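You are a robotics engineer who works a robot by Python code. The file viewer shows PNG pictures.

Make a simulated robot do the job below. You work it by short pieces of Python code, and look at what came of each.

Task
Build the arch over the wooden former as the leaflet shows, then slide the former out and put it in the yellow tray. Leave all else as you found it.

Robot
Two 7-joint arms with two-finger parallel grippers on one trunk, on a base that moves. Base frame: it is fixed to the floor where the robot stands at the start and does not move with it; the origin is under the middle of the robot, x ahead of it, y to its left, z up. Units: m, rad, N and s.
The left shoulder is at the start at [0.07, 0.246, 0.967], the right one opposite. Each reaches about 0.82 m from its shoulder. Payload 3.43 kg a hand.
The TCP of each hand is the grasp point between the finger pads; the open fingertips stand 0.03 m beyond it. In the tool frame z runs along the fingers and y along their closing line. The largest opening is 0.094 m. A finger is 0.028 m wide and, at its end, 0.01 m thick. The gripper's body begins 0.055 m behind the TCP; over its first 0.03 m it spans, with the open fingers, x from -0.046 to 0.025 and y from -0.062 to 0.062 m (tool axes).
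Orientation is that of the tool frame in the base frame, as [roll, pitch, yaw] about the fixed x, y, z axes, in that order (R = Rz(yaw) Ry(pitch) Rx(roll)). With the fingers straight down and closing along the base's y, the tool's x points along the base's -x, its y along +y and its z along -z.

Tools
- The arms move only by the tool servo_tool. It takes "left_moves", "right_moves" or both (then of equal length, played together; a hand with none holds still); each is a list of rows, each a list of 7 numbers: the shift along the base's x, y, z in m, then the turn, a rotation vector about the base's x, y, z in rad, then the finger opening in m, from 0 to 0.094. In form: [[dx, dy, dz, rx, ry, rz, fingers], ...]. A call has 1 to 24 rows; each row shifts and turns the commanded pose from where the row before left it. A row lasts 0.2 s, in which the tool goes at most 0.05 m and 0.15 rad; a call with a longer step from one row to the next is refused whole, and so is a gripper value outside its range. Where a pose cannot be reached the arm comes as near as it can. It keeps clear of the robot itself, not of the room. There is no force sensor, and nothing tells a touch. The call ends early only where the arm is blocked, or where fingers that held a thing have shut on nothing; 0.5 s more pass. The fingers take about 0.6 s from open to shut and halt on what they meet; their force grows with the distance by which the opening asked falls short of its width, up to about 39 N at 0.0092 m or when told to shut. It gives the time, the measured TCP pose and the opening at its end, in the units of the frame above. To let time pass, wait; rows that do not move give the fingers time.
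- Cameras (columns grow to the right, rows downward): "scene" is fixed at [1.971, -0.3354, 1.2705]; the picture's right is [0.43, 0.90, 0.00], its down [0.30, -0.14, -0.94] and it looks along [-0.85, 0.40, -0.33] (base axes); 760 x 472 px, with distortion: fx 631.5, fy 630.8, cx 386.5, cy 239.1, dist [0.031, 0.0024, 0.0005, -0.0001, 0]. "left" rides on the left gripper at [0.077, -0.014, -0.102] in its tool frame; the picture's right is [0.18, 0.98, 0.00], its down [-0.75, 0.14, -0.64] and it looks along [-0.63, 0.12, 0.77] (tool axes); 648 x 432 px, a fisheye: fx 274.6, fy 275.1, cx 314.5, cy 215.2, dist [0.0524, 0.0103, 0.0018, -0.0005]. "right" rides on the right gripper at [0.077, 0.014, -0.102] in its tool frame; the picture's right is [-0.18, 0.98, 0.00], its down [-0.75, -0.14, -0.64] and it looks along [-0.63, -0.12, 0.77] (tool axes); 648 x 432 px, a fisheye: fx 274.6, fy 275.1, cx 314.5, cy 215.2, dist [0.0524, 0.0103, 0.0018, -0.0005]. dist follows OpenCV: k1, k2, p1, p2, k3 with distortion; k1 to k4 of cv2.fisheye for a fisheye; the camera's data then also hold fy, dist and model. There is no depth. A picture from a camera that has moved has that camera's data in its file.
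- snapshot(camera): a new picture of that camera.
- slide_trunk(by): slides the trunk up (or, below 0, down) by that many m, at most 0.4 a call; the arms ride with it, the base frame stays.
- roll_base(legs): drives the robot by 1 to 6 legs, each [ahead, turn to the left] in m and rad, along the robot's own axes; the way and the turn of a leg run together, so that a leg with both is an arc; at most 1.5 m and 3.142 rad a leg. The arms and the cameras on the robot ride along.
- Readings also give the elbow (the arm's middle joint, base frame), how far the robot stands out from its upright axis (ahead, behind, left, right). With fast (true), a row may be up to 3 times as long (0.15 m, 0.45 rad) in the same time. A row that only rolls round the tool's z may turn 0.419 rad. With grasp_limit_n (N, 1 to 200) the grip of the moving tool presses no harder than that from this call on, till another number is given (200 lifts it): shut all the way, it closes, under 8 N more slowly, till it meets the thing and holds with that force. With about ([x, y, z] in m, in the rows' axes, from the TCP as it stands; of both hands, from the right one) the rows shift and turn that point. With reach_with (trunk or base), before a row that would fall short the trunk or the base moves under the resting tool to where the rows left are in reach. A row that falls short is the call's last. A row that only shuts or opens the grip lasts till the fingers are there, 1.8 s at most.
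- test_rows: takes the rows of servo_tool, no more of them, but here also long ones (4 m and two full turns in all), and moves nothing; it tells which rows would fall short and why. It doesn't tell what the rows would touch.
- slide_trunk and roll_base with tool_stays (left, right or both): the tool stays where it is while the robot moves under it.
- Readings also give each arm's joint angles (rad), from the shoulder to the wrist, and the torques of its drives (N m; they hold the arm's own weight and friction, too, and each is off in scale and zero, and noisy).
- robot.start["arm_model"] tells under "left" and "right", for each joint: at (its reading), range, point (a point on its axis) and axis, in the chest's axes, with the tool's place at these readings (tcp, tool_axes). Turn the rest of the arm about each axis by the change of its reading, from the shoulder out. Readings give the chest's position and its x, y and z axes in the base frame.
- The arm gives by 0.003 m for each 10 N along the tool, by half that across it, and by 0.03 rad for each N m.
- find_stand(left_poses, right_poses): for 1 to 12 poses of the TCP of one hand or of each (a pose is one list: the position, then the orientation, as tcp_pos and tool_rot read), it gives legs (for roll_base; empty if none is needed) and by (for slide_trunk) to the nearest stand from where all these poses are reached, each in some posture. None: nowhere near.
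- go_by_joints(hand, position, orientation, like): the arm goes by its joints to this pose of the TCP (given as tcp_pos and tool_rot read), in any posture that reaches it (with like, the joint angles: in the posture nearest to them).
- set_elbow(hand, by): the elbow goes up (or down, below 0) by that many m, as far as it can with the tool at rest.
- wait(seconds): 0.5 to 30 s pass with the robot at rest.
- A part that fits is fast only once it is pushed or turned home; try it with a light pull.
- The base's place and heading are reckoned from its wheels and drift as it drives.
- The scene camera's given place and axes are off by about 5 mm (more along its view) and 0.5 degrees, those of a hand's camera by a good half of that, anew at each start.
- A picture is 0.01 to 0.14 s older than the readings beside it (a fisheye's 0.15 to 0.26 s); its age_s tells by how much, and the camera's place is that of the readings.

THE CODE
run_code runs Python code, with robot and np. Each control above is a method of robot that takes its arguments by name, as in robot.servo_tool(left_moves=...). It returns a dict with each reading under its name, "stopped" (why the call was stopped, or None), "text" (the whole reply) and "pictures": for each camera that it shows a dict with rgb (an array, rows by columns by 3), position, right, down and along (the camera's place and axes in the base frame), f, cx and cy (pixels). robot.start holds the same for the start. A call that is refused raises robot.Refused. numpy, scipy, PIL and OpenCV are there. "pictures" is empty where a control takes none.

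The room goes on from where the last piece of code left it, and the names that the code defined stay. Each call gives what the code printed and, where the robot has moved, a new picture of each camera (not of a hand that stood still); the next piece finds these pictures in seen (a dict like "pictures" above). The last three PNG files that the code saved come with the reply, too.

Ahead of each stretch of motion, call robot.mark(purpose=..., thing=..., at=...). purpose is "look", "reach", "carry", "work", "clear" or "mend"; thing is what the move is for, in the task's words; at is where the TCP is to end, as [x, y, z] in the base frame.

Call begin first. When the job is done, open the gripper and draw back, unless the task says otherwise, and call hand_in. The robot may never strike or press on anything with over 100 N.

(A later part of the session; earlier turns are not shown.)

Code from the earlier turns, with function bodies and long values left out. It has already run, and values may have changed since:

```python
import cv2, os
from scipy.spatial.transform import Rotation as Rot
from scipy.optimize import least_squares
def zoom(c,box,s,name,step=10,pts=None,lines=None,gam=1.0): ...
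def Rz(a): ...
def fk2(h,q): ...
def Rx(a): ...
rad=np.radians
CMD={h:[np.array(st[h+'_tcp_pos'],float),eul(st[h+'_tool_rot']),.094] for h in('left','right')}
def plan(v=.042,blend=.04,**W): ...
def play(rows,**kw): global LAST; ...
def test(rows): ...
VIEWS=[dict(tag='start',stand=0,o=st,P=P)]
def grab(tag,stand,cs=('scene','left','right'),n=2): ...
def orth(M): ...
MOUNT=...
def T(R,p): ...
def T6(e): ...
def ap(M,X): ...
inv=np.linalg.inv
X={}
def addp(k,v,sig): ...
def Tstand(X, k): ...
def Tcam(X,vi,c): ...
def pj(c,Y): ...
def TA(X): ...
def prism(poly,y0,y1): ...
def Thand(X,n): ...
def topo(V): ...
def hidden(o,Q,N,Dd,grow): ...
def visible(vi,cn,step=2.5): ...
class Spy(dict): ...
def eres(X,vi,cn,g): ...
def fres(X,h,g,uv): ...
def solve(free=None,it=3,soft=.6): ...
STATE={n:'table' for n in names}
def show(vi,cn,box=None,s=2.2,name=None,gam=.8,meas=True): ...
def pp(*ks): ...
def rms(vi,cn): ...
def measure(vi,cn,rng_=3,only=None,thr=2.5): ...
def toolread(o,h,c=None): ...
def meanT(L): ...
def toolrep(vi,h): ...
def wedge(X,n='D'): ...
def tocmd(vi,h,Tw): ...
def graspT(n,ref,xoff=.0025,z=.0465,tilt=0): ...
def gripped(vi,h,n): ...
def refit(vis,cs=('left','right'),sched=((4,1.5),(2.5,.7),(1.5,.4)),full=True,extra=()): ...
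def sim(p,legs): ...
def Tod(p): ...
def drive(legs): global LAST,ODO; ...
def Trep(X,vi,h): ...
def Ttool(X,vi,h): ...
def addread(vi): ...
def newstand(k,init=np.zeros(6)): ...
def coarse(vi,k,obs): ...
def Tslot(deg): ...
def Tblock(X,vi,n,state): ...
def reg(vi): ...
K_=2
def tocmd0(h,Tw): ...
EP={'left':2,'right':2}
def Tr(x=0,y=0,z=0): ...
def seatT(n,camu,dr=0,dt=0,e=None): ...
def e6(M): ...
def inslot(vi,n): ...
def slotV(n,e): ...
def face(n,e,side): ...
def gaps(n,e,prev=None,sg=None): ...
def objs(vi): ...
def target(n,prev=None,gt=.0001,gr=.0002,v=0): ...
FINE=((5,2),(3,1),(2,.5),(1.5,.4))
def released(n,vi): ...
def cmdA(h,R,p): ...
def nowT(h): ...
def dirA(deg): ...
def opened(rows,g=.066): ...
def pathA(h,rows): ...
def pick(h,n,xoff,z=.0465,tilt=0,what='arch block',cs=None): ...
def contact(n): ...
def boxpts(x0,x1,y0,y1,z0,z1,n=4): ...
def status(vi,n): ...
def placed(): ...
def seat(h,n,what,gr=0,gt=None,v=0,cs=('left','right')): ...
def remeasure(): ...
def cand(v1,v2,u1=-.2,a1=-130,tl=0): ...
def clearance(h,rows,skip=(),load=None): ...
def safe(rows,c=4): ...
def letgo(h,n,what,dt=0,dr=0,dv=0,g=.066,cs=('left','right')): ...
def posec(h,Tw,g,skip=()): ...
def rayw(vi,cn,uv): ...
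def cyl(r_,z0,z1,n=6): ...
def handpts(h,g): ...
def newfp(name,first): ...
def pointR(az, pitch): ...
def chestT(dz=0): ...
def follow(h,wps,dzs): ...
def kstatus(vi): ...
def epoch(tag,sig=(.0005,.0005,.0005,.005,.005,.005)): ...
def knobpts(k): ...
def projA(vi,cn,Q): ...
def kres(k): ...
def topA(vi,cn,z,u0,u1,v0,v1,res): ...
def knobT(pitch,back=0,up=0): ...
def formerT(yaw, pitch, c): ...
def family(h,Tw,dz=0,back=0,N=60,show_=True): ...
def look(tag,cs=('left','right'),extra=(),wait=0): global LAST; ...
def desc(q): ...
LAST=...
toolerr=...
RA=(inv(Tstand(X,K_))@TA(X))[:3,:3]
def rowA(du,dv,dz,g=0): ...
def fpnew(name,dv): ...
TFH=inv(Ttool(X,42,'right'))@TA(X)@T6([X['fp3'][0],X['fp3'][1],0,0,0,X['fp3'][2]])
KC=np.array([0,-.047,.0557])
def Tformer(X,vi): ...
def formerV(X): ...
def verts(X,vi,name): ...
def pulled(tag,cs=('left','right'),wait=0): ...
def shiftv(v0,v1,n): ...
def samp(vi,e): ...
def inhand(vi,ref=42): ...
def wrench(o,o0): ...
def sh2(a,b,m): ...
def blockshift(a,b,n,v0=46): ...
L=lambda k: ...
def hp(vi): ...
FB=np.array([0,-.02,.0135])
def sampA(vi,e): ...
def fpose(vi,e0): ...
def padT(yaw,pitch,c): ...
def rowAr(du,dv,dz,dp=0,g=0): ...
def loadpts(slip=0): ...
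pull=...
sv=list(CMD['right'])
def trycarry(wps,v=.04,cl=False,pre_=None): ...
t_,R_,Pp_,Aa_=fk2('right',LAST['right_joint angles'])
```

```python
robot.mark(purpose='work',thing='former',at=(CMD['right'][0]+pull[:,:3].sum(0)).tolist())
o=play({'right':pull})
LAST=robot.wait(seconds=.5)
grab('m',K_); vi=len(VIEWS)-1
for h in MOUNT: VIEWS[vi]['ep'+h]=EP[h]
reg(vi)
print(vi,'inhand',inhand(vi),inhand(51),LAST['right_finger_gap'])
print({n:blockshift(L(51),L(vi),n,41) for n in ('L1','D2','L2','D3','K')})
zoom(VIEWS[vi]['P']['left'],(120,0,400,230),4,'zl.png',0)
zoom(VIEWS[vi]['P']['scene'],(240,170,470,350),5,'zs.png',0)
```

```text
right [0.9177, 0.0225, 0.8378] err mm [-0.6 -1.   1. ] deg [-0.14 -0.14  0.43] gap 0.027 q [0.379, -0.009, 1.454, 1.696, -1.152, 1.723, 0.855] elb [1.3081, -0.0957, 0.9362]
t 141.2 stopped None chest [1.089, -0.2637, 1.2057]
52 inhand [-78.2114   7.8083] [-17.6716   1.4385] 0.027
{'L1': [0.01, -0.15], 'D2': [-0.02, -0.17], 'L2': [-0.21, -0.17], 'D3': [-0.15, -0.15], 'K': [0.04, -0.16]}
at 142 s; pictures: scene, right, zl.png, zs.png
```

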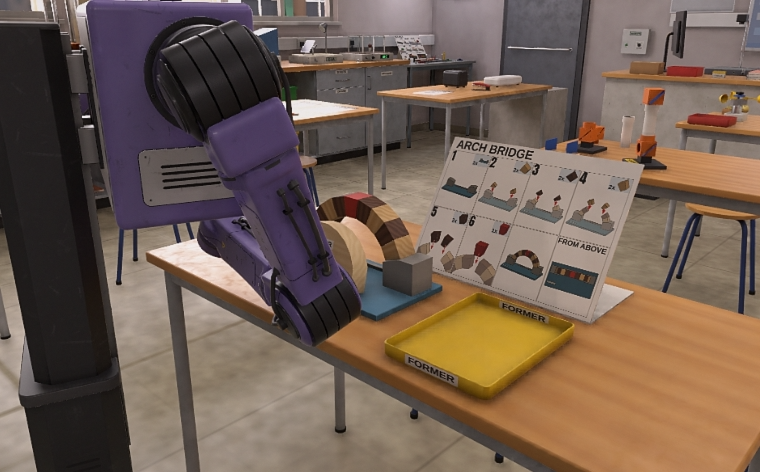

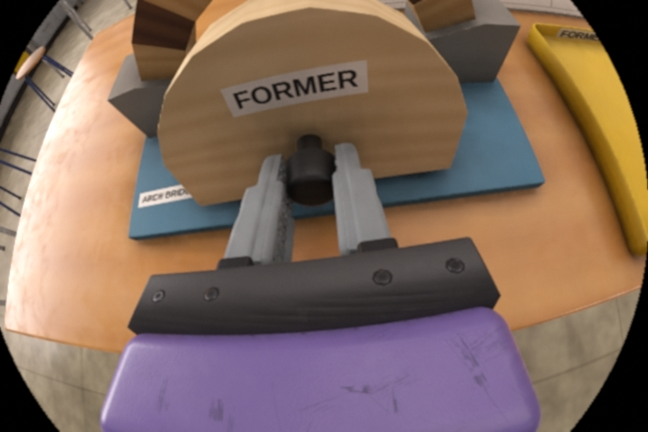

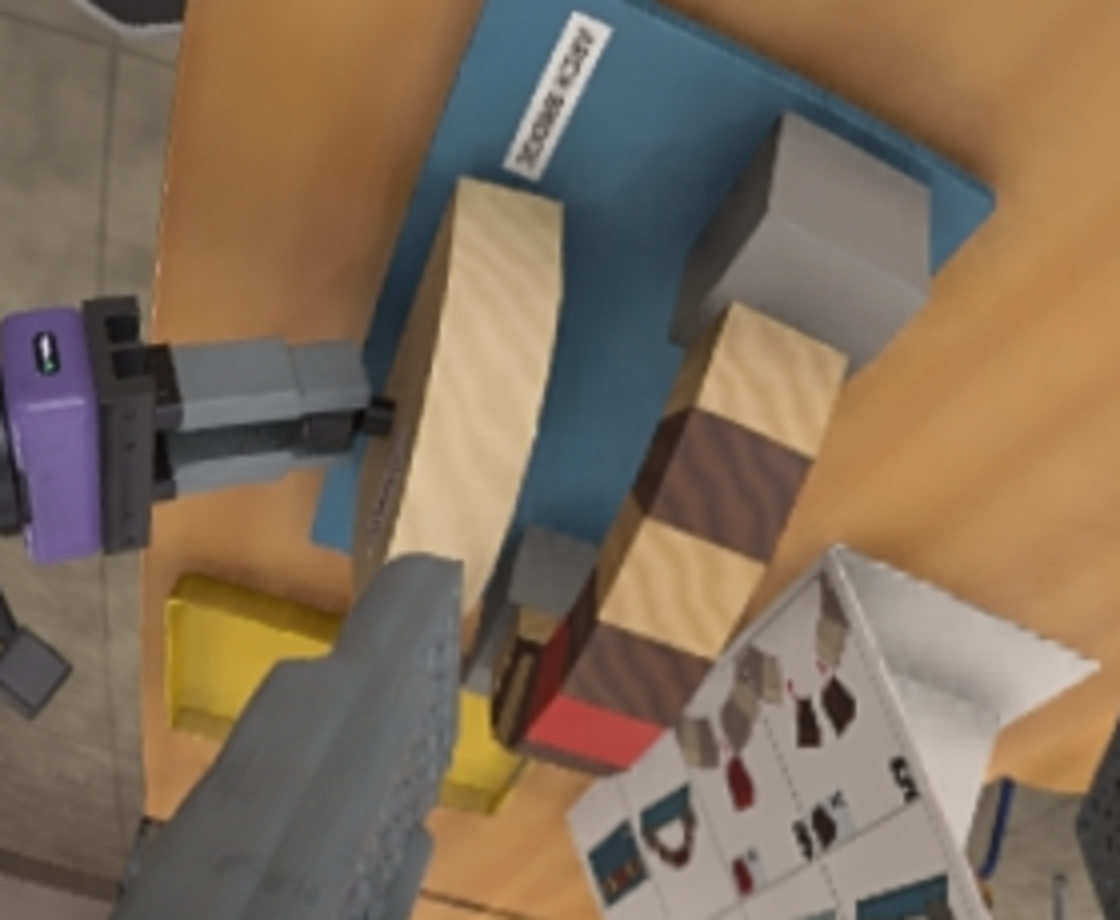

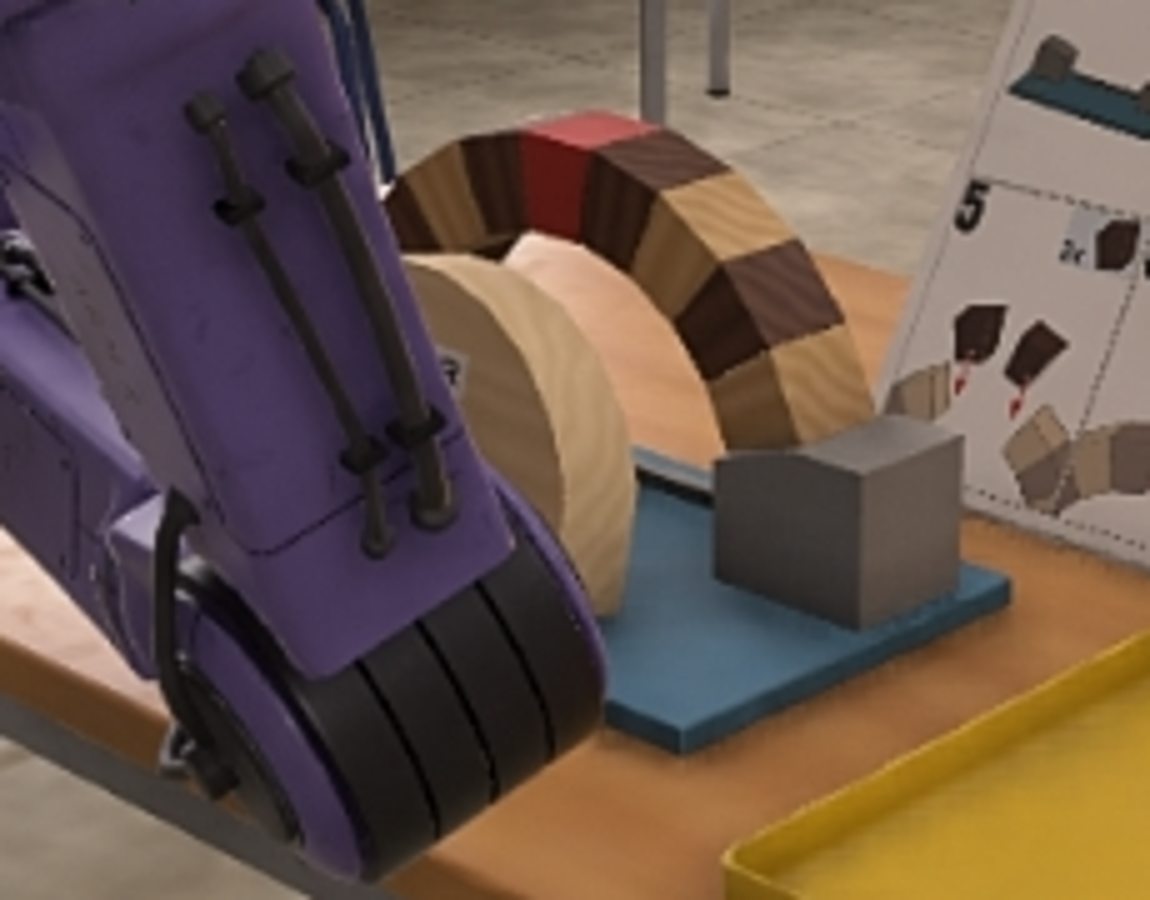

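```python
addp('fhm',np.array([0,0,0,-.07,0,0]),[.0003,.0008,.0008,.03,.02,.005]); STATE['fp']='fhm'; VIEWS[52]['state']['fp']='fhm'
refit([52],cs=('left','right'),sched=FINE,extra=['fhm']); toolerr(52); pp('fhm')
M=inv(TA(X))@Tformer(X,52); print('bottom corners',(ap(M,[[-.0946,.02,.0134],[.0946,.02,.0134],[0,-.02,.0134]])*1e3).round(2))
e0=e6(Tr(*-FB)@M@Tr(*FB))*1e3; print(e0)
e=fpose(52,e0)
print('wrench',wrench(LAST,VIEWS[41]['o']).round(1))
show(52,'right',(80,0,560,260),3,'zr.png')
```

```text
52 left {'D1': (6, 0.05), 'D2': (50, 0.07), 'D3': (34, 0.09), 'D4': (21, 0.08), 'K': (28, 0.06), 'L1': (31, 0.07), 'L2': (43, 0.07), 'L3': (9, 0.11), 'L4': (12, 0.08), 'plate': (114, 0.23), 'ab-': (81, 0.14), 'ab+': (23, 0.18), 'former': (80, 0.12)}
52 right {'D2': (49, 0.06), 'L1': (44, 0.05), 'L2': (24, 0.05), 'L3': (25, 0.2), 'plate': (146, 0.13), 'ab-': (65, 0.06), 'ab+': (87, 0.19), 'former': (242, 0.43)}
pad centre [  -0.15 -137.06   67.53] rot [-110.5   -5.    10.1]
fhm [  0.13  -0.15   0.95 -97.35   4.96  -1.85] +- [0.15 0.14 0.15 1.98 2.5  1.34]
bottom corners [[ -95.44  -81.19   13.84]
 [  93.74  -78.81   13.38]
 [  -0.34 -119.14   21.82]]
[  -0.34    -99.1241    8.4167 -206.696     1.1416   12.7757]
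52 front-bottom shift [ -0.62 -99.39   8.46] rot [-211.6   -1.8   10. ] rear edge dz -0.01 rms 0.0152
wrench [ 0.7 -4.4  3.6]
at 142 s; pictures: zr.png
```

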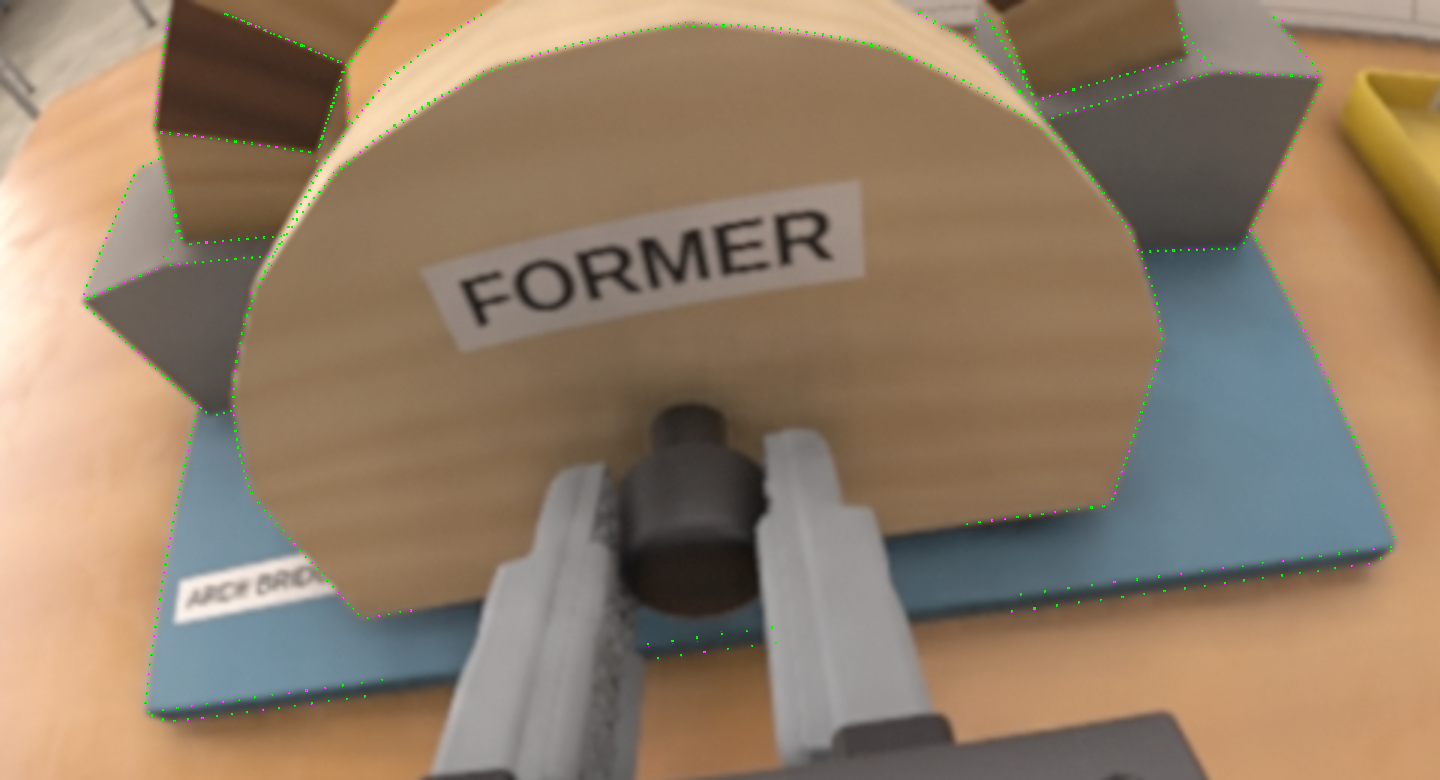

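```python
PV=KC+[0,.009,0]
def loadpts(slip=0):
    V=formerV(X); V=np.r_[V,[[u,v,.0134] for u in np.linspace(-.09,.09,9) for v in(-.02,.02)],[[u,v,z] for u in(-.0946,.0946) for v in(-.02,0,.02) for z in(.025,.04,.052)]]
    return ap(TFH@Tr(*PV)@T(Rx(rad(-slip)),np.zeros(3))@Tr(*-PV),V)
def sweep(rows,skip=('former','knob','plate'),ph=(12,25,40,55,70,85,100,115)):
    VIEWS.append(dict(state=dict(STATE),P={})); G={n:topo(verts(X,-1,n))[1:] for n in objs(-1) if n not in skip}; VIEWS.pop()
    Ts=Tstand(X,K_); Tt=inv(Ts)@nowT('right'); out=[]
    for w in rows['right']:
        m=(9,'',0)
        for k in range(2):
            Tt=T(cv2.Rodrigues(w[3:6]/2)[0]@Tt[:3,:3],Tt[:3,3]+w[:3]/2); p=np.degrees(np.arctan2(-Tt[2,2],Tt[2,0]))
            for f in ph:
                if f<p-30: continue
                Q=ap(Ts@Tt,loadpts(f-(p-25))); m=min([m]+[(float((Q@N.T-D).max(1).min()),n,f) for n,(N,D) in G.items()])
        out.append('%s p%.0f %s:%.0f@%d'%((ap(inv(TA(X))@Ts@Tt,[0,0,.019])*1e3).round().astype(int).tolist(),p,m[1],m[0]*1e3,m[2]))
    print('\n'.join(out))
print(objs(52)); print(ap(inv(Tformer(X,52)),verts(X,52,'knob')).min(0),ap(inv(Tformer(X,52)),verts(X,52,'knob')).max(0))
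print(list(o['pictures']))
for wps in ([(5,38,[.05,-.165,.105]),(15,50,[.22,-.172,.145]),(55,60,[.34,-.125,.145]),(91.3,65,[.385,-.077,.125])],
            [(8,36,[.06,-.165,.105]),(22,50,[.22,-.172,.145]),(58,60,[.34,-.125,.145]),(91.3,65,[.385,-.077,.125])],
            [(10,33,[.05,-.165,.105]),(25,48,[.22,-.172,.145]),(60,60,[.34,-.125,.145]),(91.3,65,[.385,-.077,.125])]):
    rows=trycarry(wps,v=.04)
sweep(rows)
```

```text
['D1', 'D2', 'D3', 'D4', 'K', 'L1', 'L2', 'L3', 'L4', 'plate', 'ab-', 'ab+', 'former', 'knob', 'fin+left', 'fin-left', 'fin+right', 'fin-right', 'finleaf']
[-0.016  -0.057   0.0397] [ 0.016  -0.02    0.0717]
[]
21 rows: right hand would fall short: row 3, 4, 5, 6, 7, 8 (row 3: the arm would meet the robot's body; short by 0.006 m and 0.017 rad; another posture of the arm reaches the last pose; with reach_with the robot looks for a place from which the rows are in reach)
19 rows: every row is in reach
19 rows: every row is in reach
[9, -141, 74] p31 K:22@25
[27, -152, 88] p32 L4:24@40
[58, -164, 105] p34 ab+:27@55
[94, -167, 115] p37 ab+:32@55
[132, -168, 124] p40 ab+:33@55
[170, -170, 133] p44 ab+:36@55
[204, -169, 140] p47 ab+:39@70
[232, -165, 144] p49 ab+:37@70
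[256, -158, 145] p52 ab+:38@70
[278, -149, 145] p54 ab+:41@70
[300, -140, 145] p56 ab+:46@70
[321, -132, 145] p58 ab+:56@70
[338, -123, 143] p60 ab+:61@55
[351, -113, 140] p61 ab+:70@55
[361, -103, 136] p62 ab+:80@55
[370, -92, 131] p63 ab+:90@55
[378, -85, 128] p64 ab+:99@55
[383, -80, 126] p65 ab+:105@55
[385, -77, 125] p65 finleaf:108@55
at 142 s; pictures: scene
```

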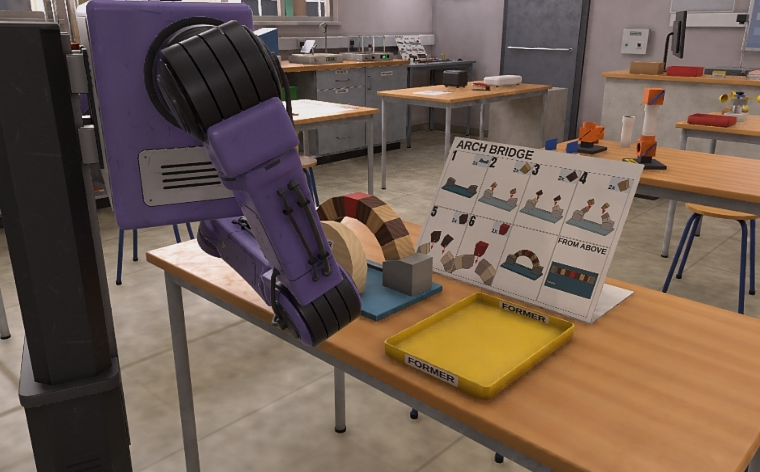

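```python
wps=[(9,35,[.055,-.166,.106]),(23,50,[.22,-.172,.145]),(58,60,[.34,-.125,.14]),(91.3,66,[.385,-.077,.12])]
rows=plan(v=.038,blend=.06,right=[(*tocmd0('right',padT(*w)),0) for w in wps])
ok='every row is in reach' in test(rows)['text']
if ok:
    robot.mark(purpose='carry',thing='former',at=(CMD['right'][0]+rows['right'][:,:3].sum(0)).tolist())
    o=play(rows)
    LAST=robot.wait(seconds=.5)
    grab('n',K_); vi=len(VIEWS)-1
    for h in MOUNT: VIEWS[vi]['ep'+h]=EP[h]
    reg(vi); print(vi)
    zoom(VIEWS[vi]['P']['scene'],(280,170,620,420),4,'zs.png',20)
    zoom(VIEWS[vi]['P']['right'],(0,0,648,432),2,'zr.png',40)
```

```text
20 rows: every row is in reach
right [1.2638, 0.2257, 0.8973] err mm [ 0.6 -0.3 -0.7] deg [-0.09  0.09  0.09] gap 0.027 q [1.18, 0.853, 1.7, 1.625, 1.271, 1.517, -1.721] elb [1.5413, -0.0076, 1.1305]
t 146.2 stopped None chest [1.0899, -0.2644, 1.2062]
53
at 147 s; pictures: scene, right, zs.png, zr.png
```

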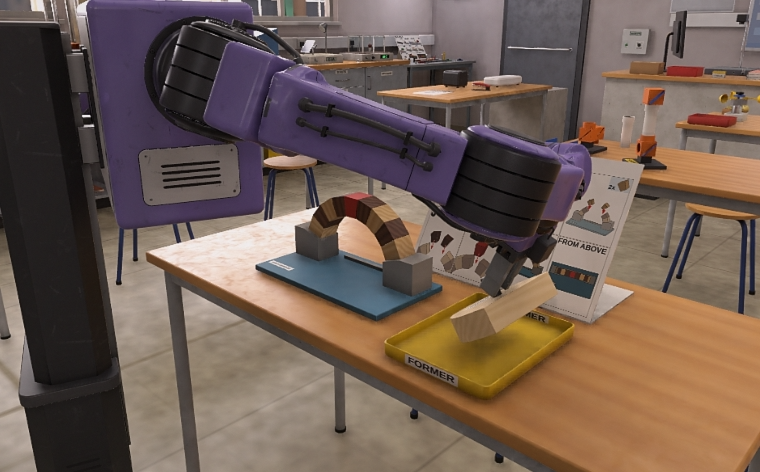

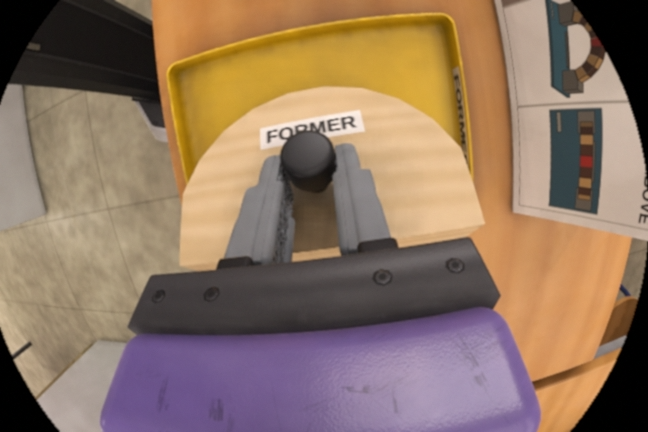

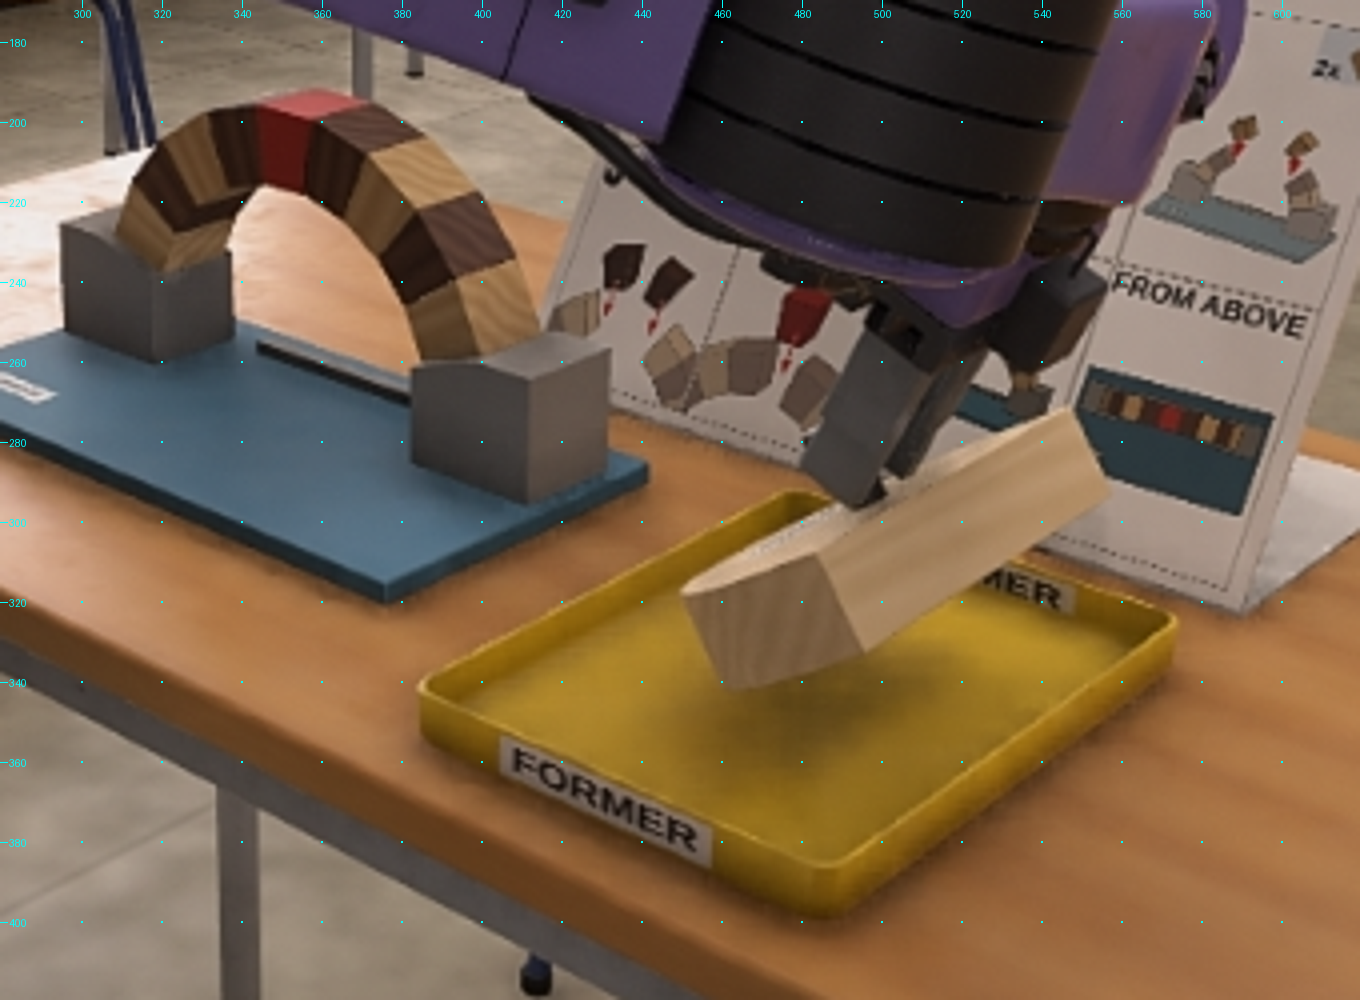

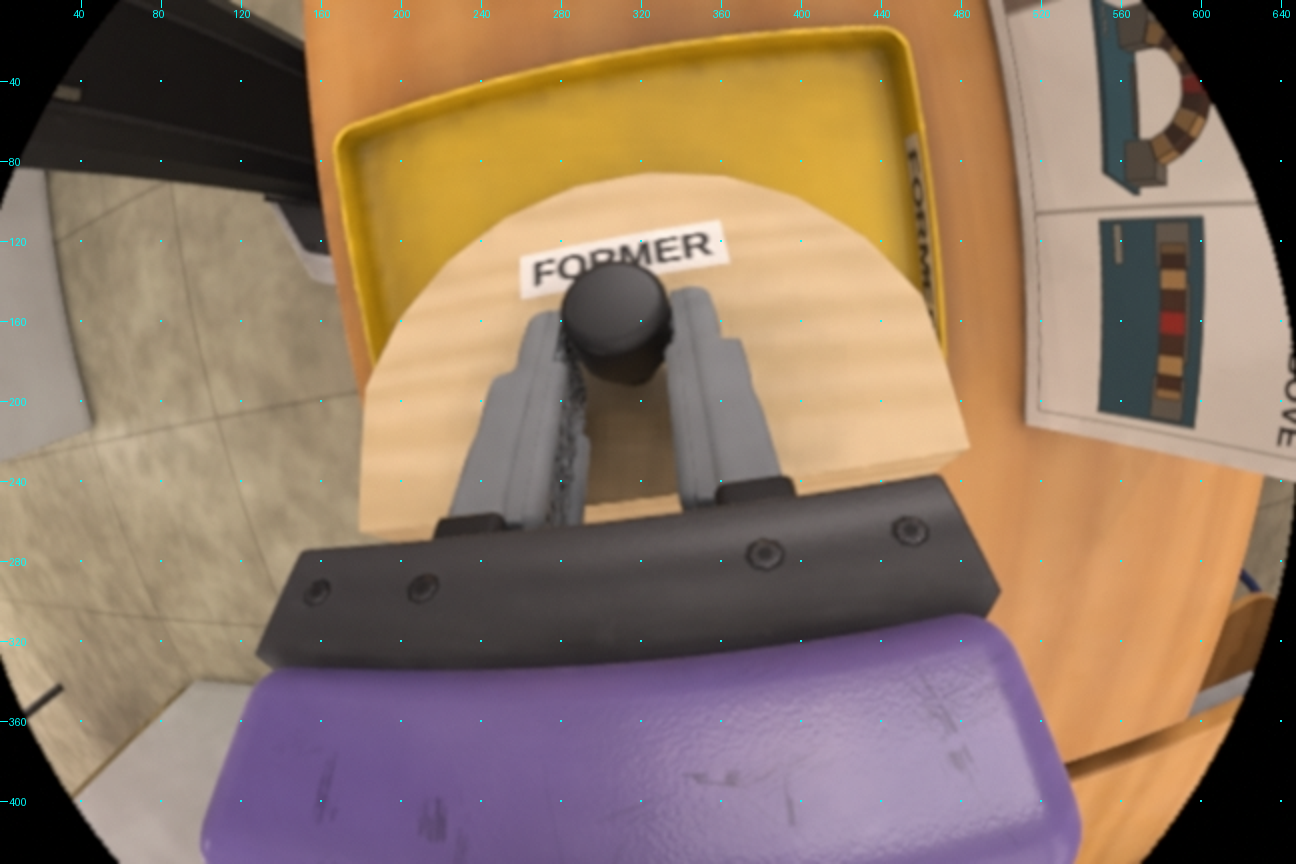

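```python
Tt=inv(TA(X))@Ttool(X,53,'right')
def Fm(e,Tt=Tt): return Tt@TFH@Tr(*PV)@T6(np.array([0,e[1],e[2],e[0],0,0]))@Tr(*-PV)
obsR=[([-.0946,-.02,.0134],(180,265.5)),([.0946,-.02,.0134],(484,223.5)),([-.0946,-.02,.0645],(183,192)),([.0946,-.02,.0645],(461,146))]
obsS=[([-.0946,-.02,.0134],(484,307)),([.0946,-.02,.0134],(547.5,271)),([-.0946,.02,.0134],(495.5,332.5)),([.0946,.02,.0134],(557.5,293)),([-.0946,-.02,.0645],(450,317.5)),([-.0946,.02,.0645],(462,342))]
def res_(e): return np.concatenate([(projA(53,c,ap(Fm(e),[q for q,_ in ob]))-[p for _,p in ob]).ravel() for c,ob in (('right',obsR),('scene',obsS))])
f_=least_squares(res_,[-1.2,0,0],x_scale=[1,.01,.01]); eF=f_.x; print(np.degrees(eF[0]),eF[1:]*1e3,f_.fun.round(1))
V=ap(Fm(eF),formerV(X)); print('now',V.min(0).round(4),V.max(0).round(4),'phi',41-np.degrees(eF[0]))
for p in (41,44,48,52):
    Tn=inv(TA(X))@padT(91.3,p,[.385,-.077,.075]); V=ap(Fm(eF,Tn),formerV(X)); H=ap(Tn,handpts('right',.06)); print(p,V.min(0).round(4),V.max(0).round(4),'hand low beyond rim',H[H[:,0]>.45][:,2].min().round(3),'pivot',ap(Fm(eF,Tn),PV).round(4))
rim=np.array([[.266,-.211,.026],[.463,-.211,.026],[.463,.057,.026],[.266,.057,.026],[.266,-.211,.026]]); c0=np.array([.3645,-.077,0]); rim=(rim-c0)@Rz(rad(1.3)).T+c0
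dn=lambda P_:np.concatenate([np.linspace(a,b,15) for a,b in zip(P_[:-1],P_[1:])])
FV=ap(Fm(eF),formerV(X))
zoom(VIEWS[53]['P']['right'],(120,0,540,300),3,'zr.png',0,lines=[projA(53,'right',dn(rim)),projA(53,'right',FV[:39])])
zoom(VIEWS[53]['P']['scene'],(370,250,600,410),5,'zs.png',0,lines=[projA(53,'scene',dn(rim)),projA(53,'scene',FV[:39]),projA(53,'scene',FV[39:])])
```

```text
-80.64224969010897 [ 0.5443 -0.1286] [-1.  -0.8 -0.3 -0.4 -2.2 -0.9  0.  -0.8 -1.2  0.9 -0.1  0.7 -1.6  1.7 -0.3  1.5  6.9 -1.6  5.5 -0.9]
now [ 0.3219 -0.1717  0.0245] [0.4463 0.0189 0.1209] phi 121.64224969010897
41 [ 0.3017 -0.172   0.0063] [0.4268 0.0185 0.0596] hand low beyond rim 0.089 pivot [ 0.3756 -0.0772  0.0725]
44 [ 0.3034 -0.172   0.0023] [0.4296 0.0185 0.0614] hand low beyond rim 0.093 pivot [ 0.3757 -0.0772  0.072 ]
48 [ 0.3059 -0.1719 -0.0028] [0.4332 0.0186 0.064 ] hand low beyond rim 0.099 pivot [ 0.376  -0.0772  0.0714]
52 [ 0.3089 -0.1719 -0.0075] [0.4365 0.0187 0.0666] hand low beyond rim 0.105 pivot [ 0.3763 -0.0772  0.0707]
at 147 s; pictures: zr.png, zs.png
```

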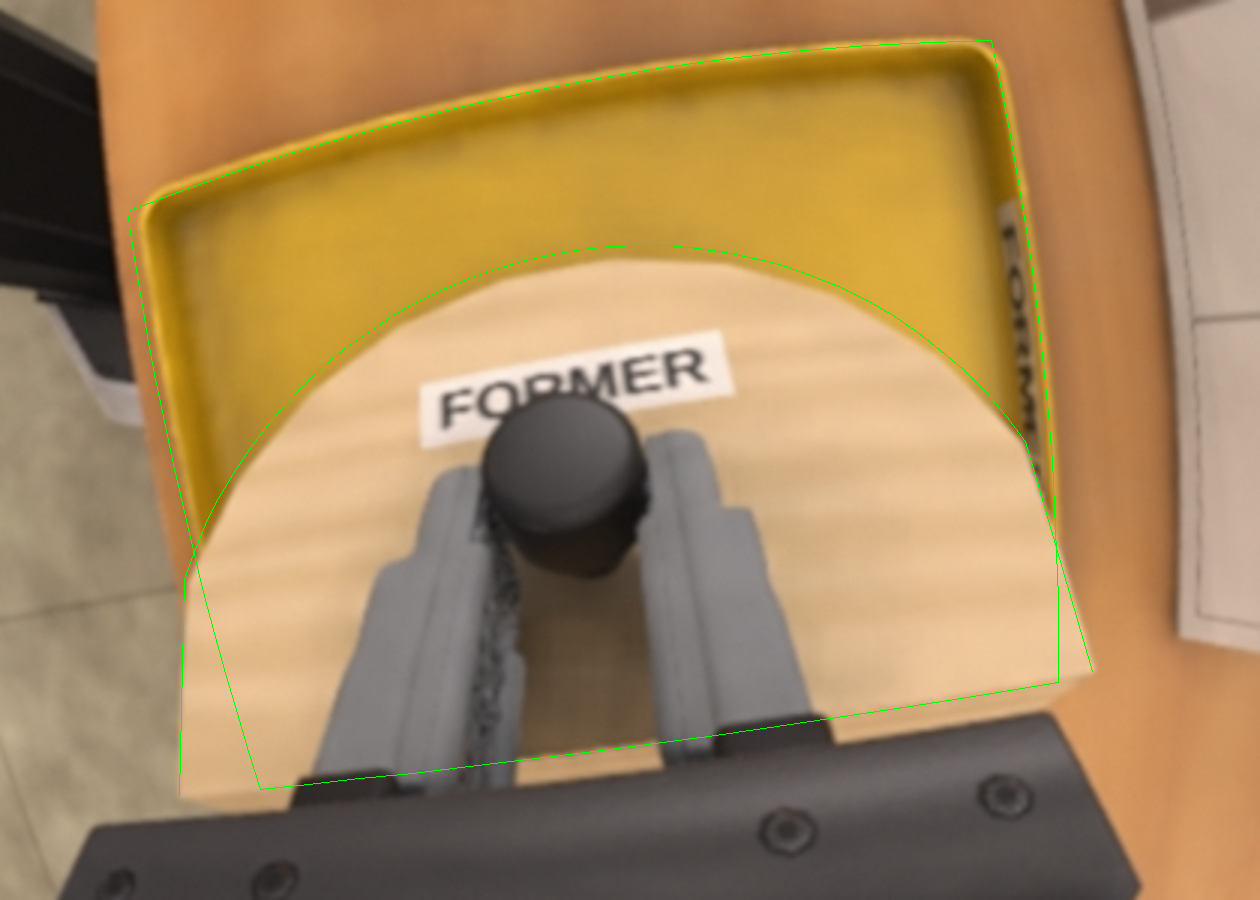

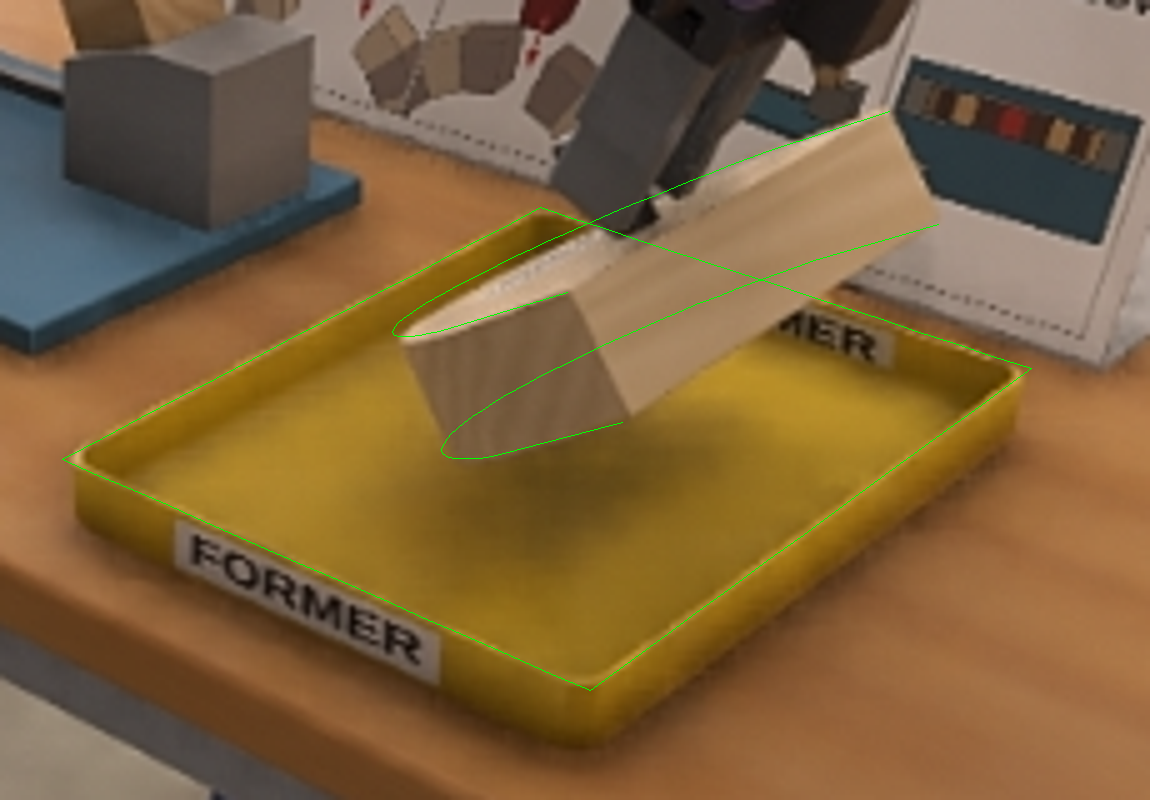

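```python
wps=[(91.3,39,[.387,-.077,.079]),(91.3,38,[.391,-.077,.064])]
rows=plan(v=.034,blend=.01,right=[(*tocmd0('right',padT(*w)),0) for w in wps])
r_=rows['right']; rows['right']=np.r_[r_[:-1],[r_[-1]*.62],[r_[-1]*.38]]; print((rows['right'][:,:6]*1e3).round(1))
ok='every row is in reach' in test(rows)['text']; cl=clearance('right',rows,skip=('former','knob'))
o_h=LAST
if ok and cl>30:
    robot.mark(purpose='carry',thing='former',at=(CMD['right'][0]+rows['right'][:,:3].sum(0)).tolist())
    o=play(rows)
    LAST=robot.wait(seconds=.5)
    grab('o',K_); vi=len(VIEWS)-1
    for h in MOUNT: VIEWS[vi]['ep'+h]=EP[h]
    reg(vi); print(vi,o_h['right_joint torques'],LAST['right_joint torques'])
    Tn=inv(TA(X))@Ttool(X,vi,'right'); FV=ap(Fm([rad(-77),eF[1],eF[2]],Tn),formerV(X)); print(FV.min(0),FV.max(0))
    zoom(VIEWS[vi]['P']['right'],(120,0,540,300),3,'zr.png',0,lines=[projA(vi,'right',dn(rim)),projA(vi,'right',FV[:39])])
    zoom(VIEWS[vi]['P']['scene'],(370,250,600,410),5,'zs.png',0,lines=[projA(vi,'scene',FV[:39]),projA(vi,'scene',FV[39:])])
```

```text
[[  0.6   0.2  -3.1 -11.1  29.1   0. ]
 [  1.1   0.4  -6.2 -22.5  59.1   0. ]
 [  1.7   0.6  -9.3 -33.6  88.2   0.1]
 [  1.7   0.6  -9.3 -33.6  88.2   0.1]
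 [  1.7   0.6  -9.3 -33.6  88.2   0.1]
 [  1.3   0.5  -6.9 -24.9  65.6   0. ]
 [  2.4   0.9 -10.1 -11.5  30.3   0. ]
 [  1.2   0.4  -4.7  -1.9   5.    0. ]
 [  0.7   0.3  -2.9  -1.2   3.1   0. ]]
9 rows: every row is in reach
right clearance ab+:174 ab+:177 ab+:176 D1:174 D1:170 finleaf:167 finleaf:161 finleaf:159 finleaf:158
right [1.2763, 0.2289, 0.8357] err mm [ 0.7 -1.8 -0.6] deg [ 0.07 -0.19  0.08] gap 0.027 q [0.955, 0.75, 1.799, 1.189, 1.71, 1.562, -2.279] elb [1.5176, -0.0105, 1.0811]
t 149.1 stopped None chest [1.0898, -0.2648, 1.2062]
54 [16.77, 1.66, 9.34, 2.21, 0.49, -0.01, 0.07] [15.75, 3.49, 7.13, 2.19, 0.64, 0.32, 0.02]
[ 0.305  -0.1721  0.0039] [0.4264 0.0184 0.0441]
at 150 s; pictures: scene, right, zr.png, zs.png
```

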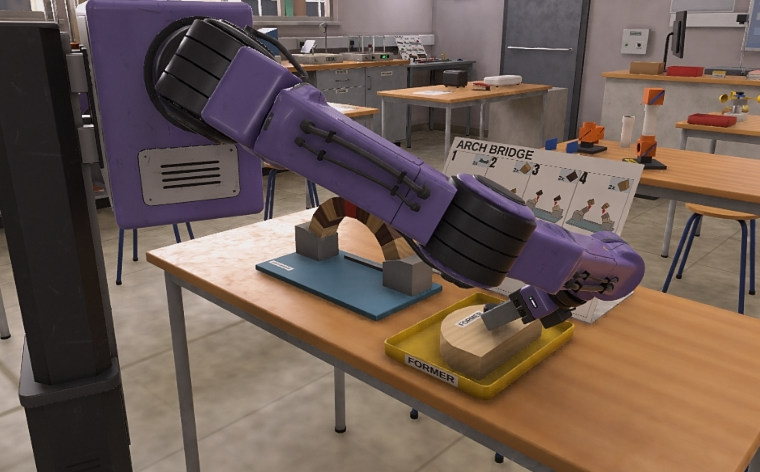

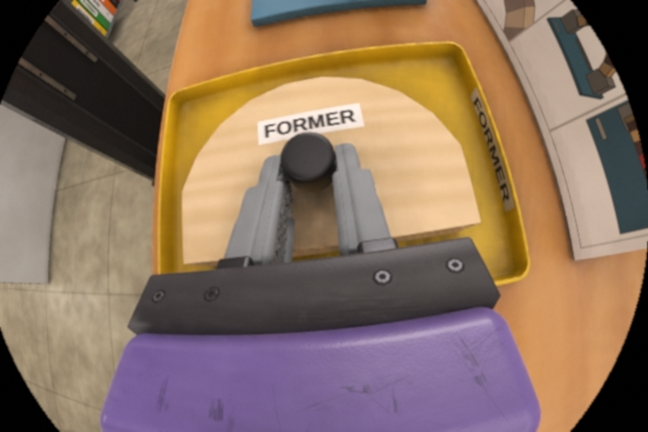

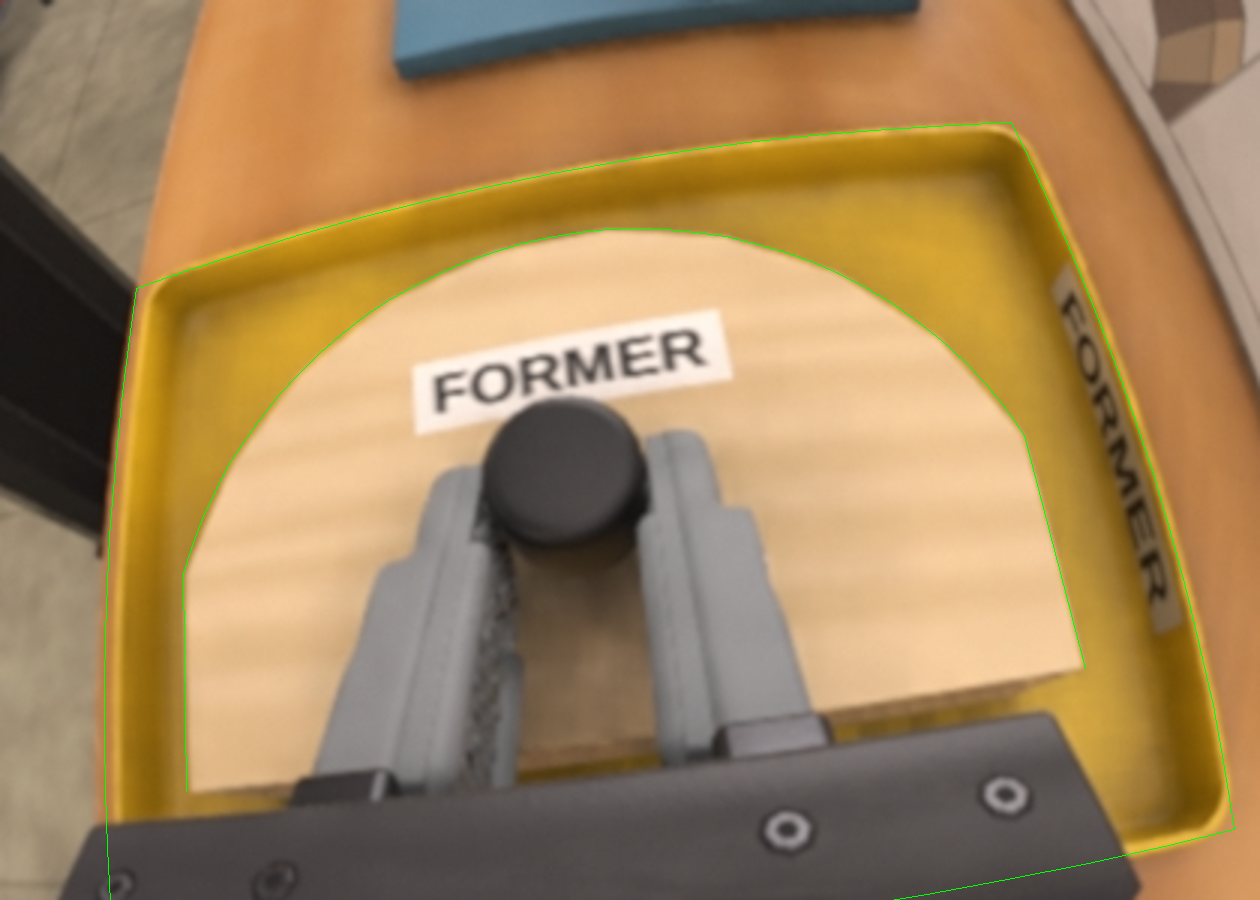

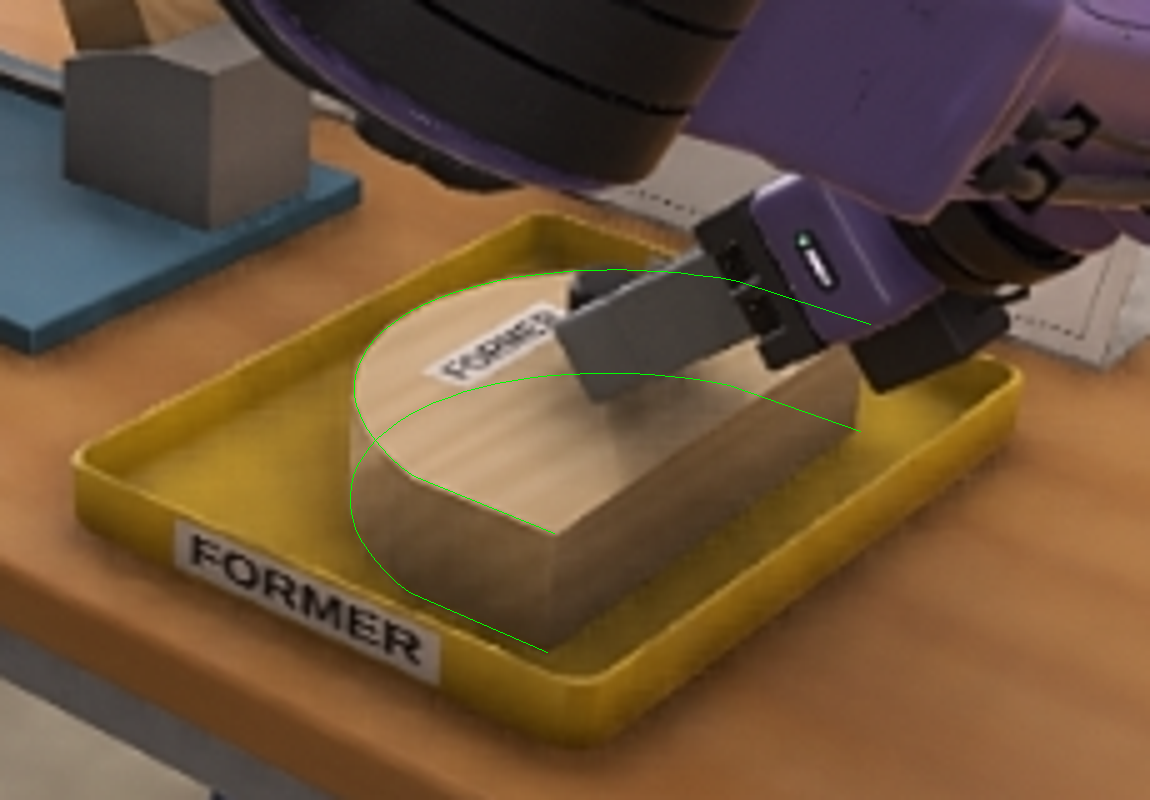

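```python
sv=list(CMD['right']); CMD['right'][2]=.06
rows=plan(v=.045,blend=.03,right=[(*tocmd0('right',padT(91.3,40,[.40,-.079,.11])),.08),(*tocmd0('right',padT(80,45,[.42,-.11,.23])),.09)]); CMD['right']=sv
rows['right']=np.r_[[[0,0,0,0,0,0,.06]],rows['right']]
ok='every row is in reach' in test(rows)['text']; cl=clearance('right',rows,skip=('former','knob'))
if ok and cl>30:
    robot.mark(purpose='clear',thing='former',at=(CMD['right'][0]+rows['right'][:,:3].sum(0)).tolist())
    o=play(rows)
    LAST=robot.wait(seconds=2)
    grab('p',K_); vi=len(VIEWS)-1
    for h in MOUNT: VIEWS[vi]['ep'+h]=EP[h]
    reg(vi)
    print({n:blockshift(L(52),L(vi),n,41) for n in ('L1','D2','L2','D3','K')})
    S_=lambda k:VIEWS[k]['P']['scene']['rgb']
    k0=min(k for k in range(len(VIEWS)) if 'scene' in VIEWS[k]['P']); print('first scene view',k0)
    def boxm(x0,y0,x1,y1): m=np.zeros((472,760),bool); m[y0:y1,x0:x1]=1; return m
    print('keystone px since former left',sh2(S_(52),S_(vi),boxm(338,196,385,214)).round(2))
    print('tray px since start',sh2(S_(k0),S_(vi),boxm(395,358,470,395)).round(2),'leaflet',sh2(S_(k0),S_(vi),boxm(555,270,600,318)).round(2))
    zoom(VIEWS[vi]['P']['scene'],(240,120,660,420),3,'zs.png',0)
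    zoom(VIEWS[k0]['P']['scene'],(0,0,760,472),1,'zs0.png',0)
    zoom(VIEWS[vi]['P']['left'],(140,0,420,290),3,'zl.png',0)
```

```text
8 rows: every row is in reach
right clearance finleaf:153 finleaf:152 finleaf:156 finleaf:169 finleaf:193 L4:199 plate:212 plate:213
right [1.3124, 0.2059, 1.0022] err mm [-0.8 -0.1 -1.9] deg [ 0.03 -0.26 -0.03] gap 0.0909 q [1.114, 1.152, 1.932, 1.752, 1.682, 1.531, -1.763] elb [1.5899, -0.0745, 1.1544]
t 152.0 stopped None chest [1.0898, -0.2646, 1.2061]
{'L1': [0.03, -0.14], 'D2': [0.16, -0.15], 'L2': [0.26, -0.3], 'D3': [0.21, -0.25], 'K': [0.16, -0.25]}
first scene view 0
keystone px since former left [-0.03  0.11 -0.05]
tray px since start [-0.03  0.07 -0.26] leaflet [-0.03 -0.01 -0.06]
at 154 s; pictures: scene, right, zs.png, zs0.png, zl.png
```

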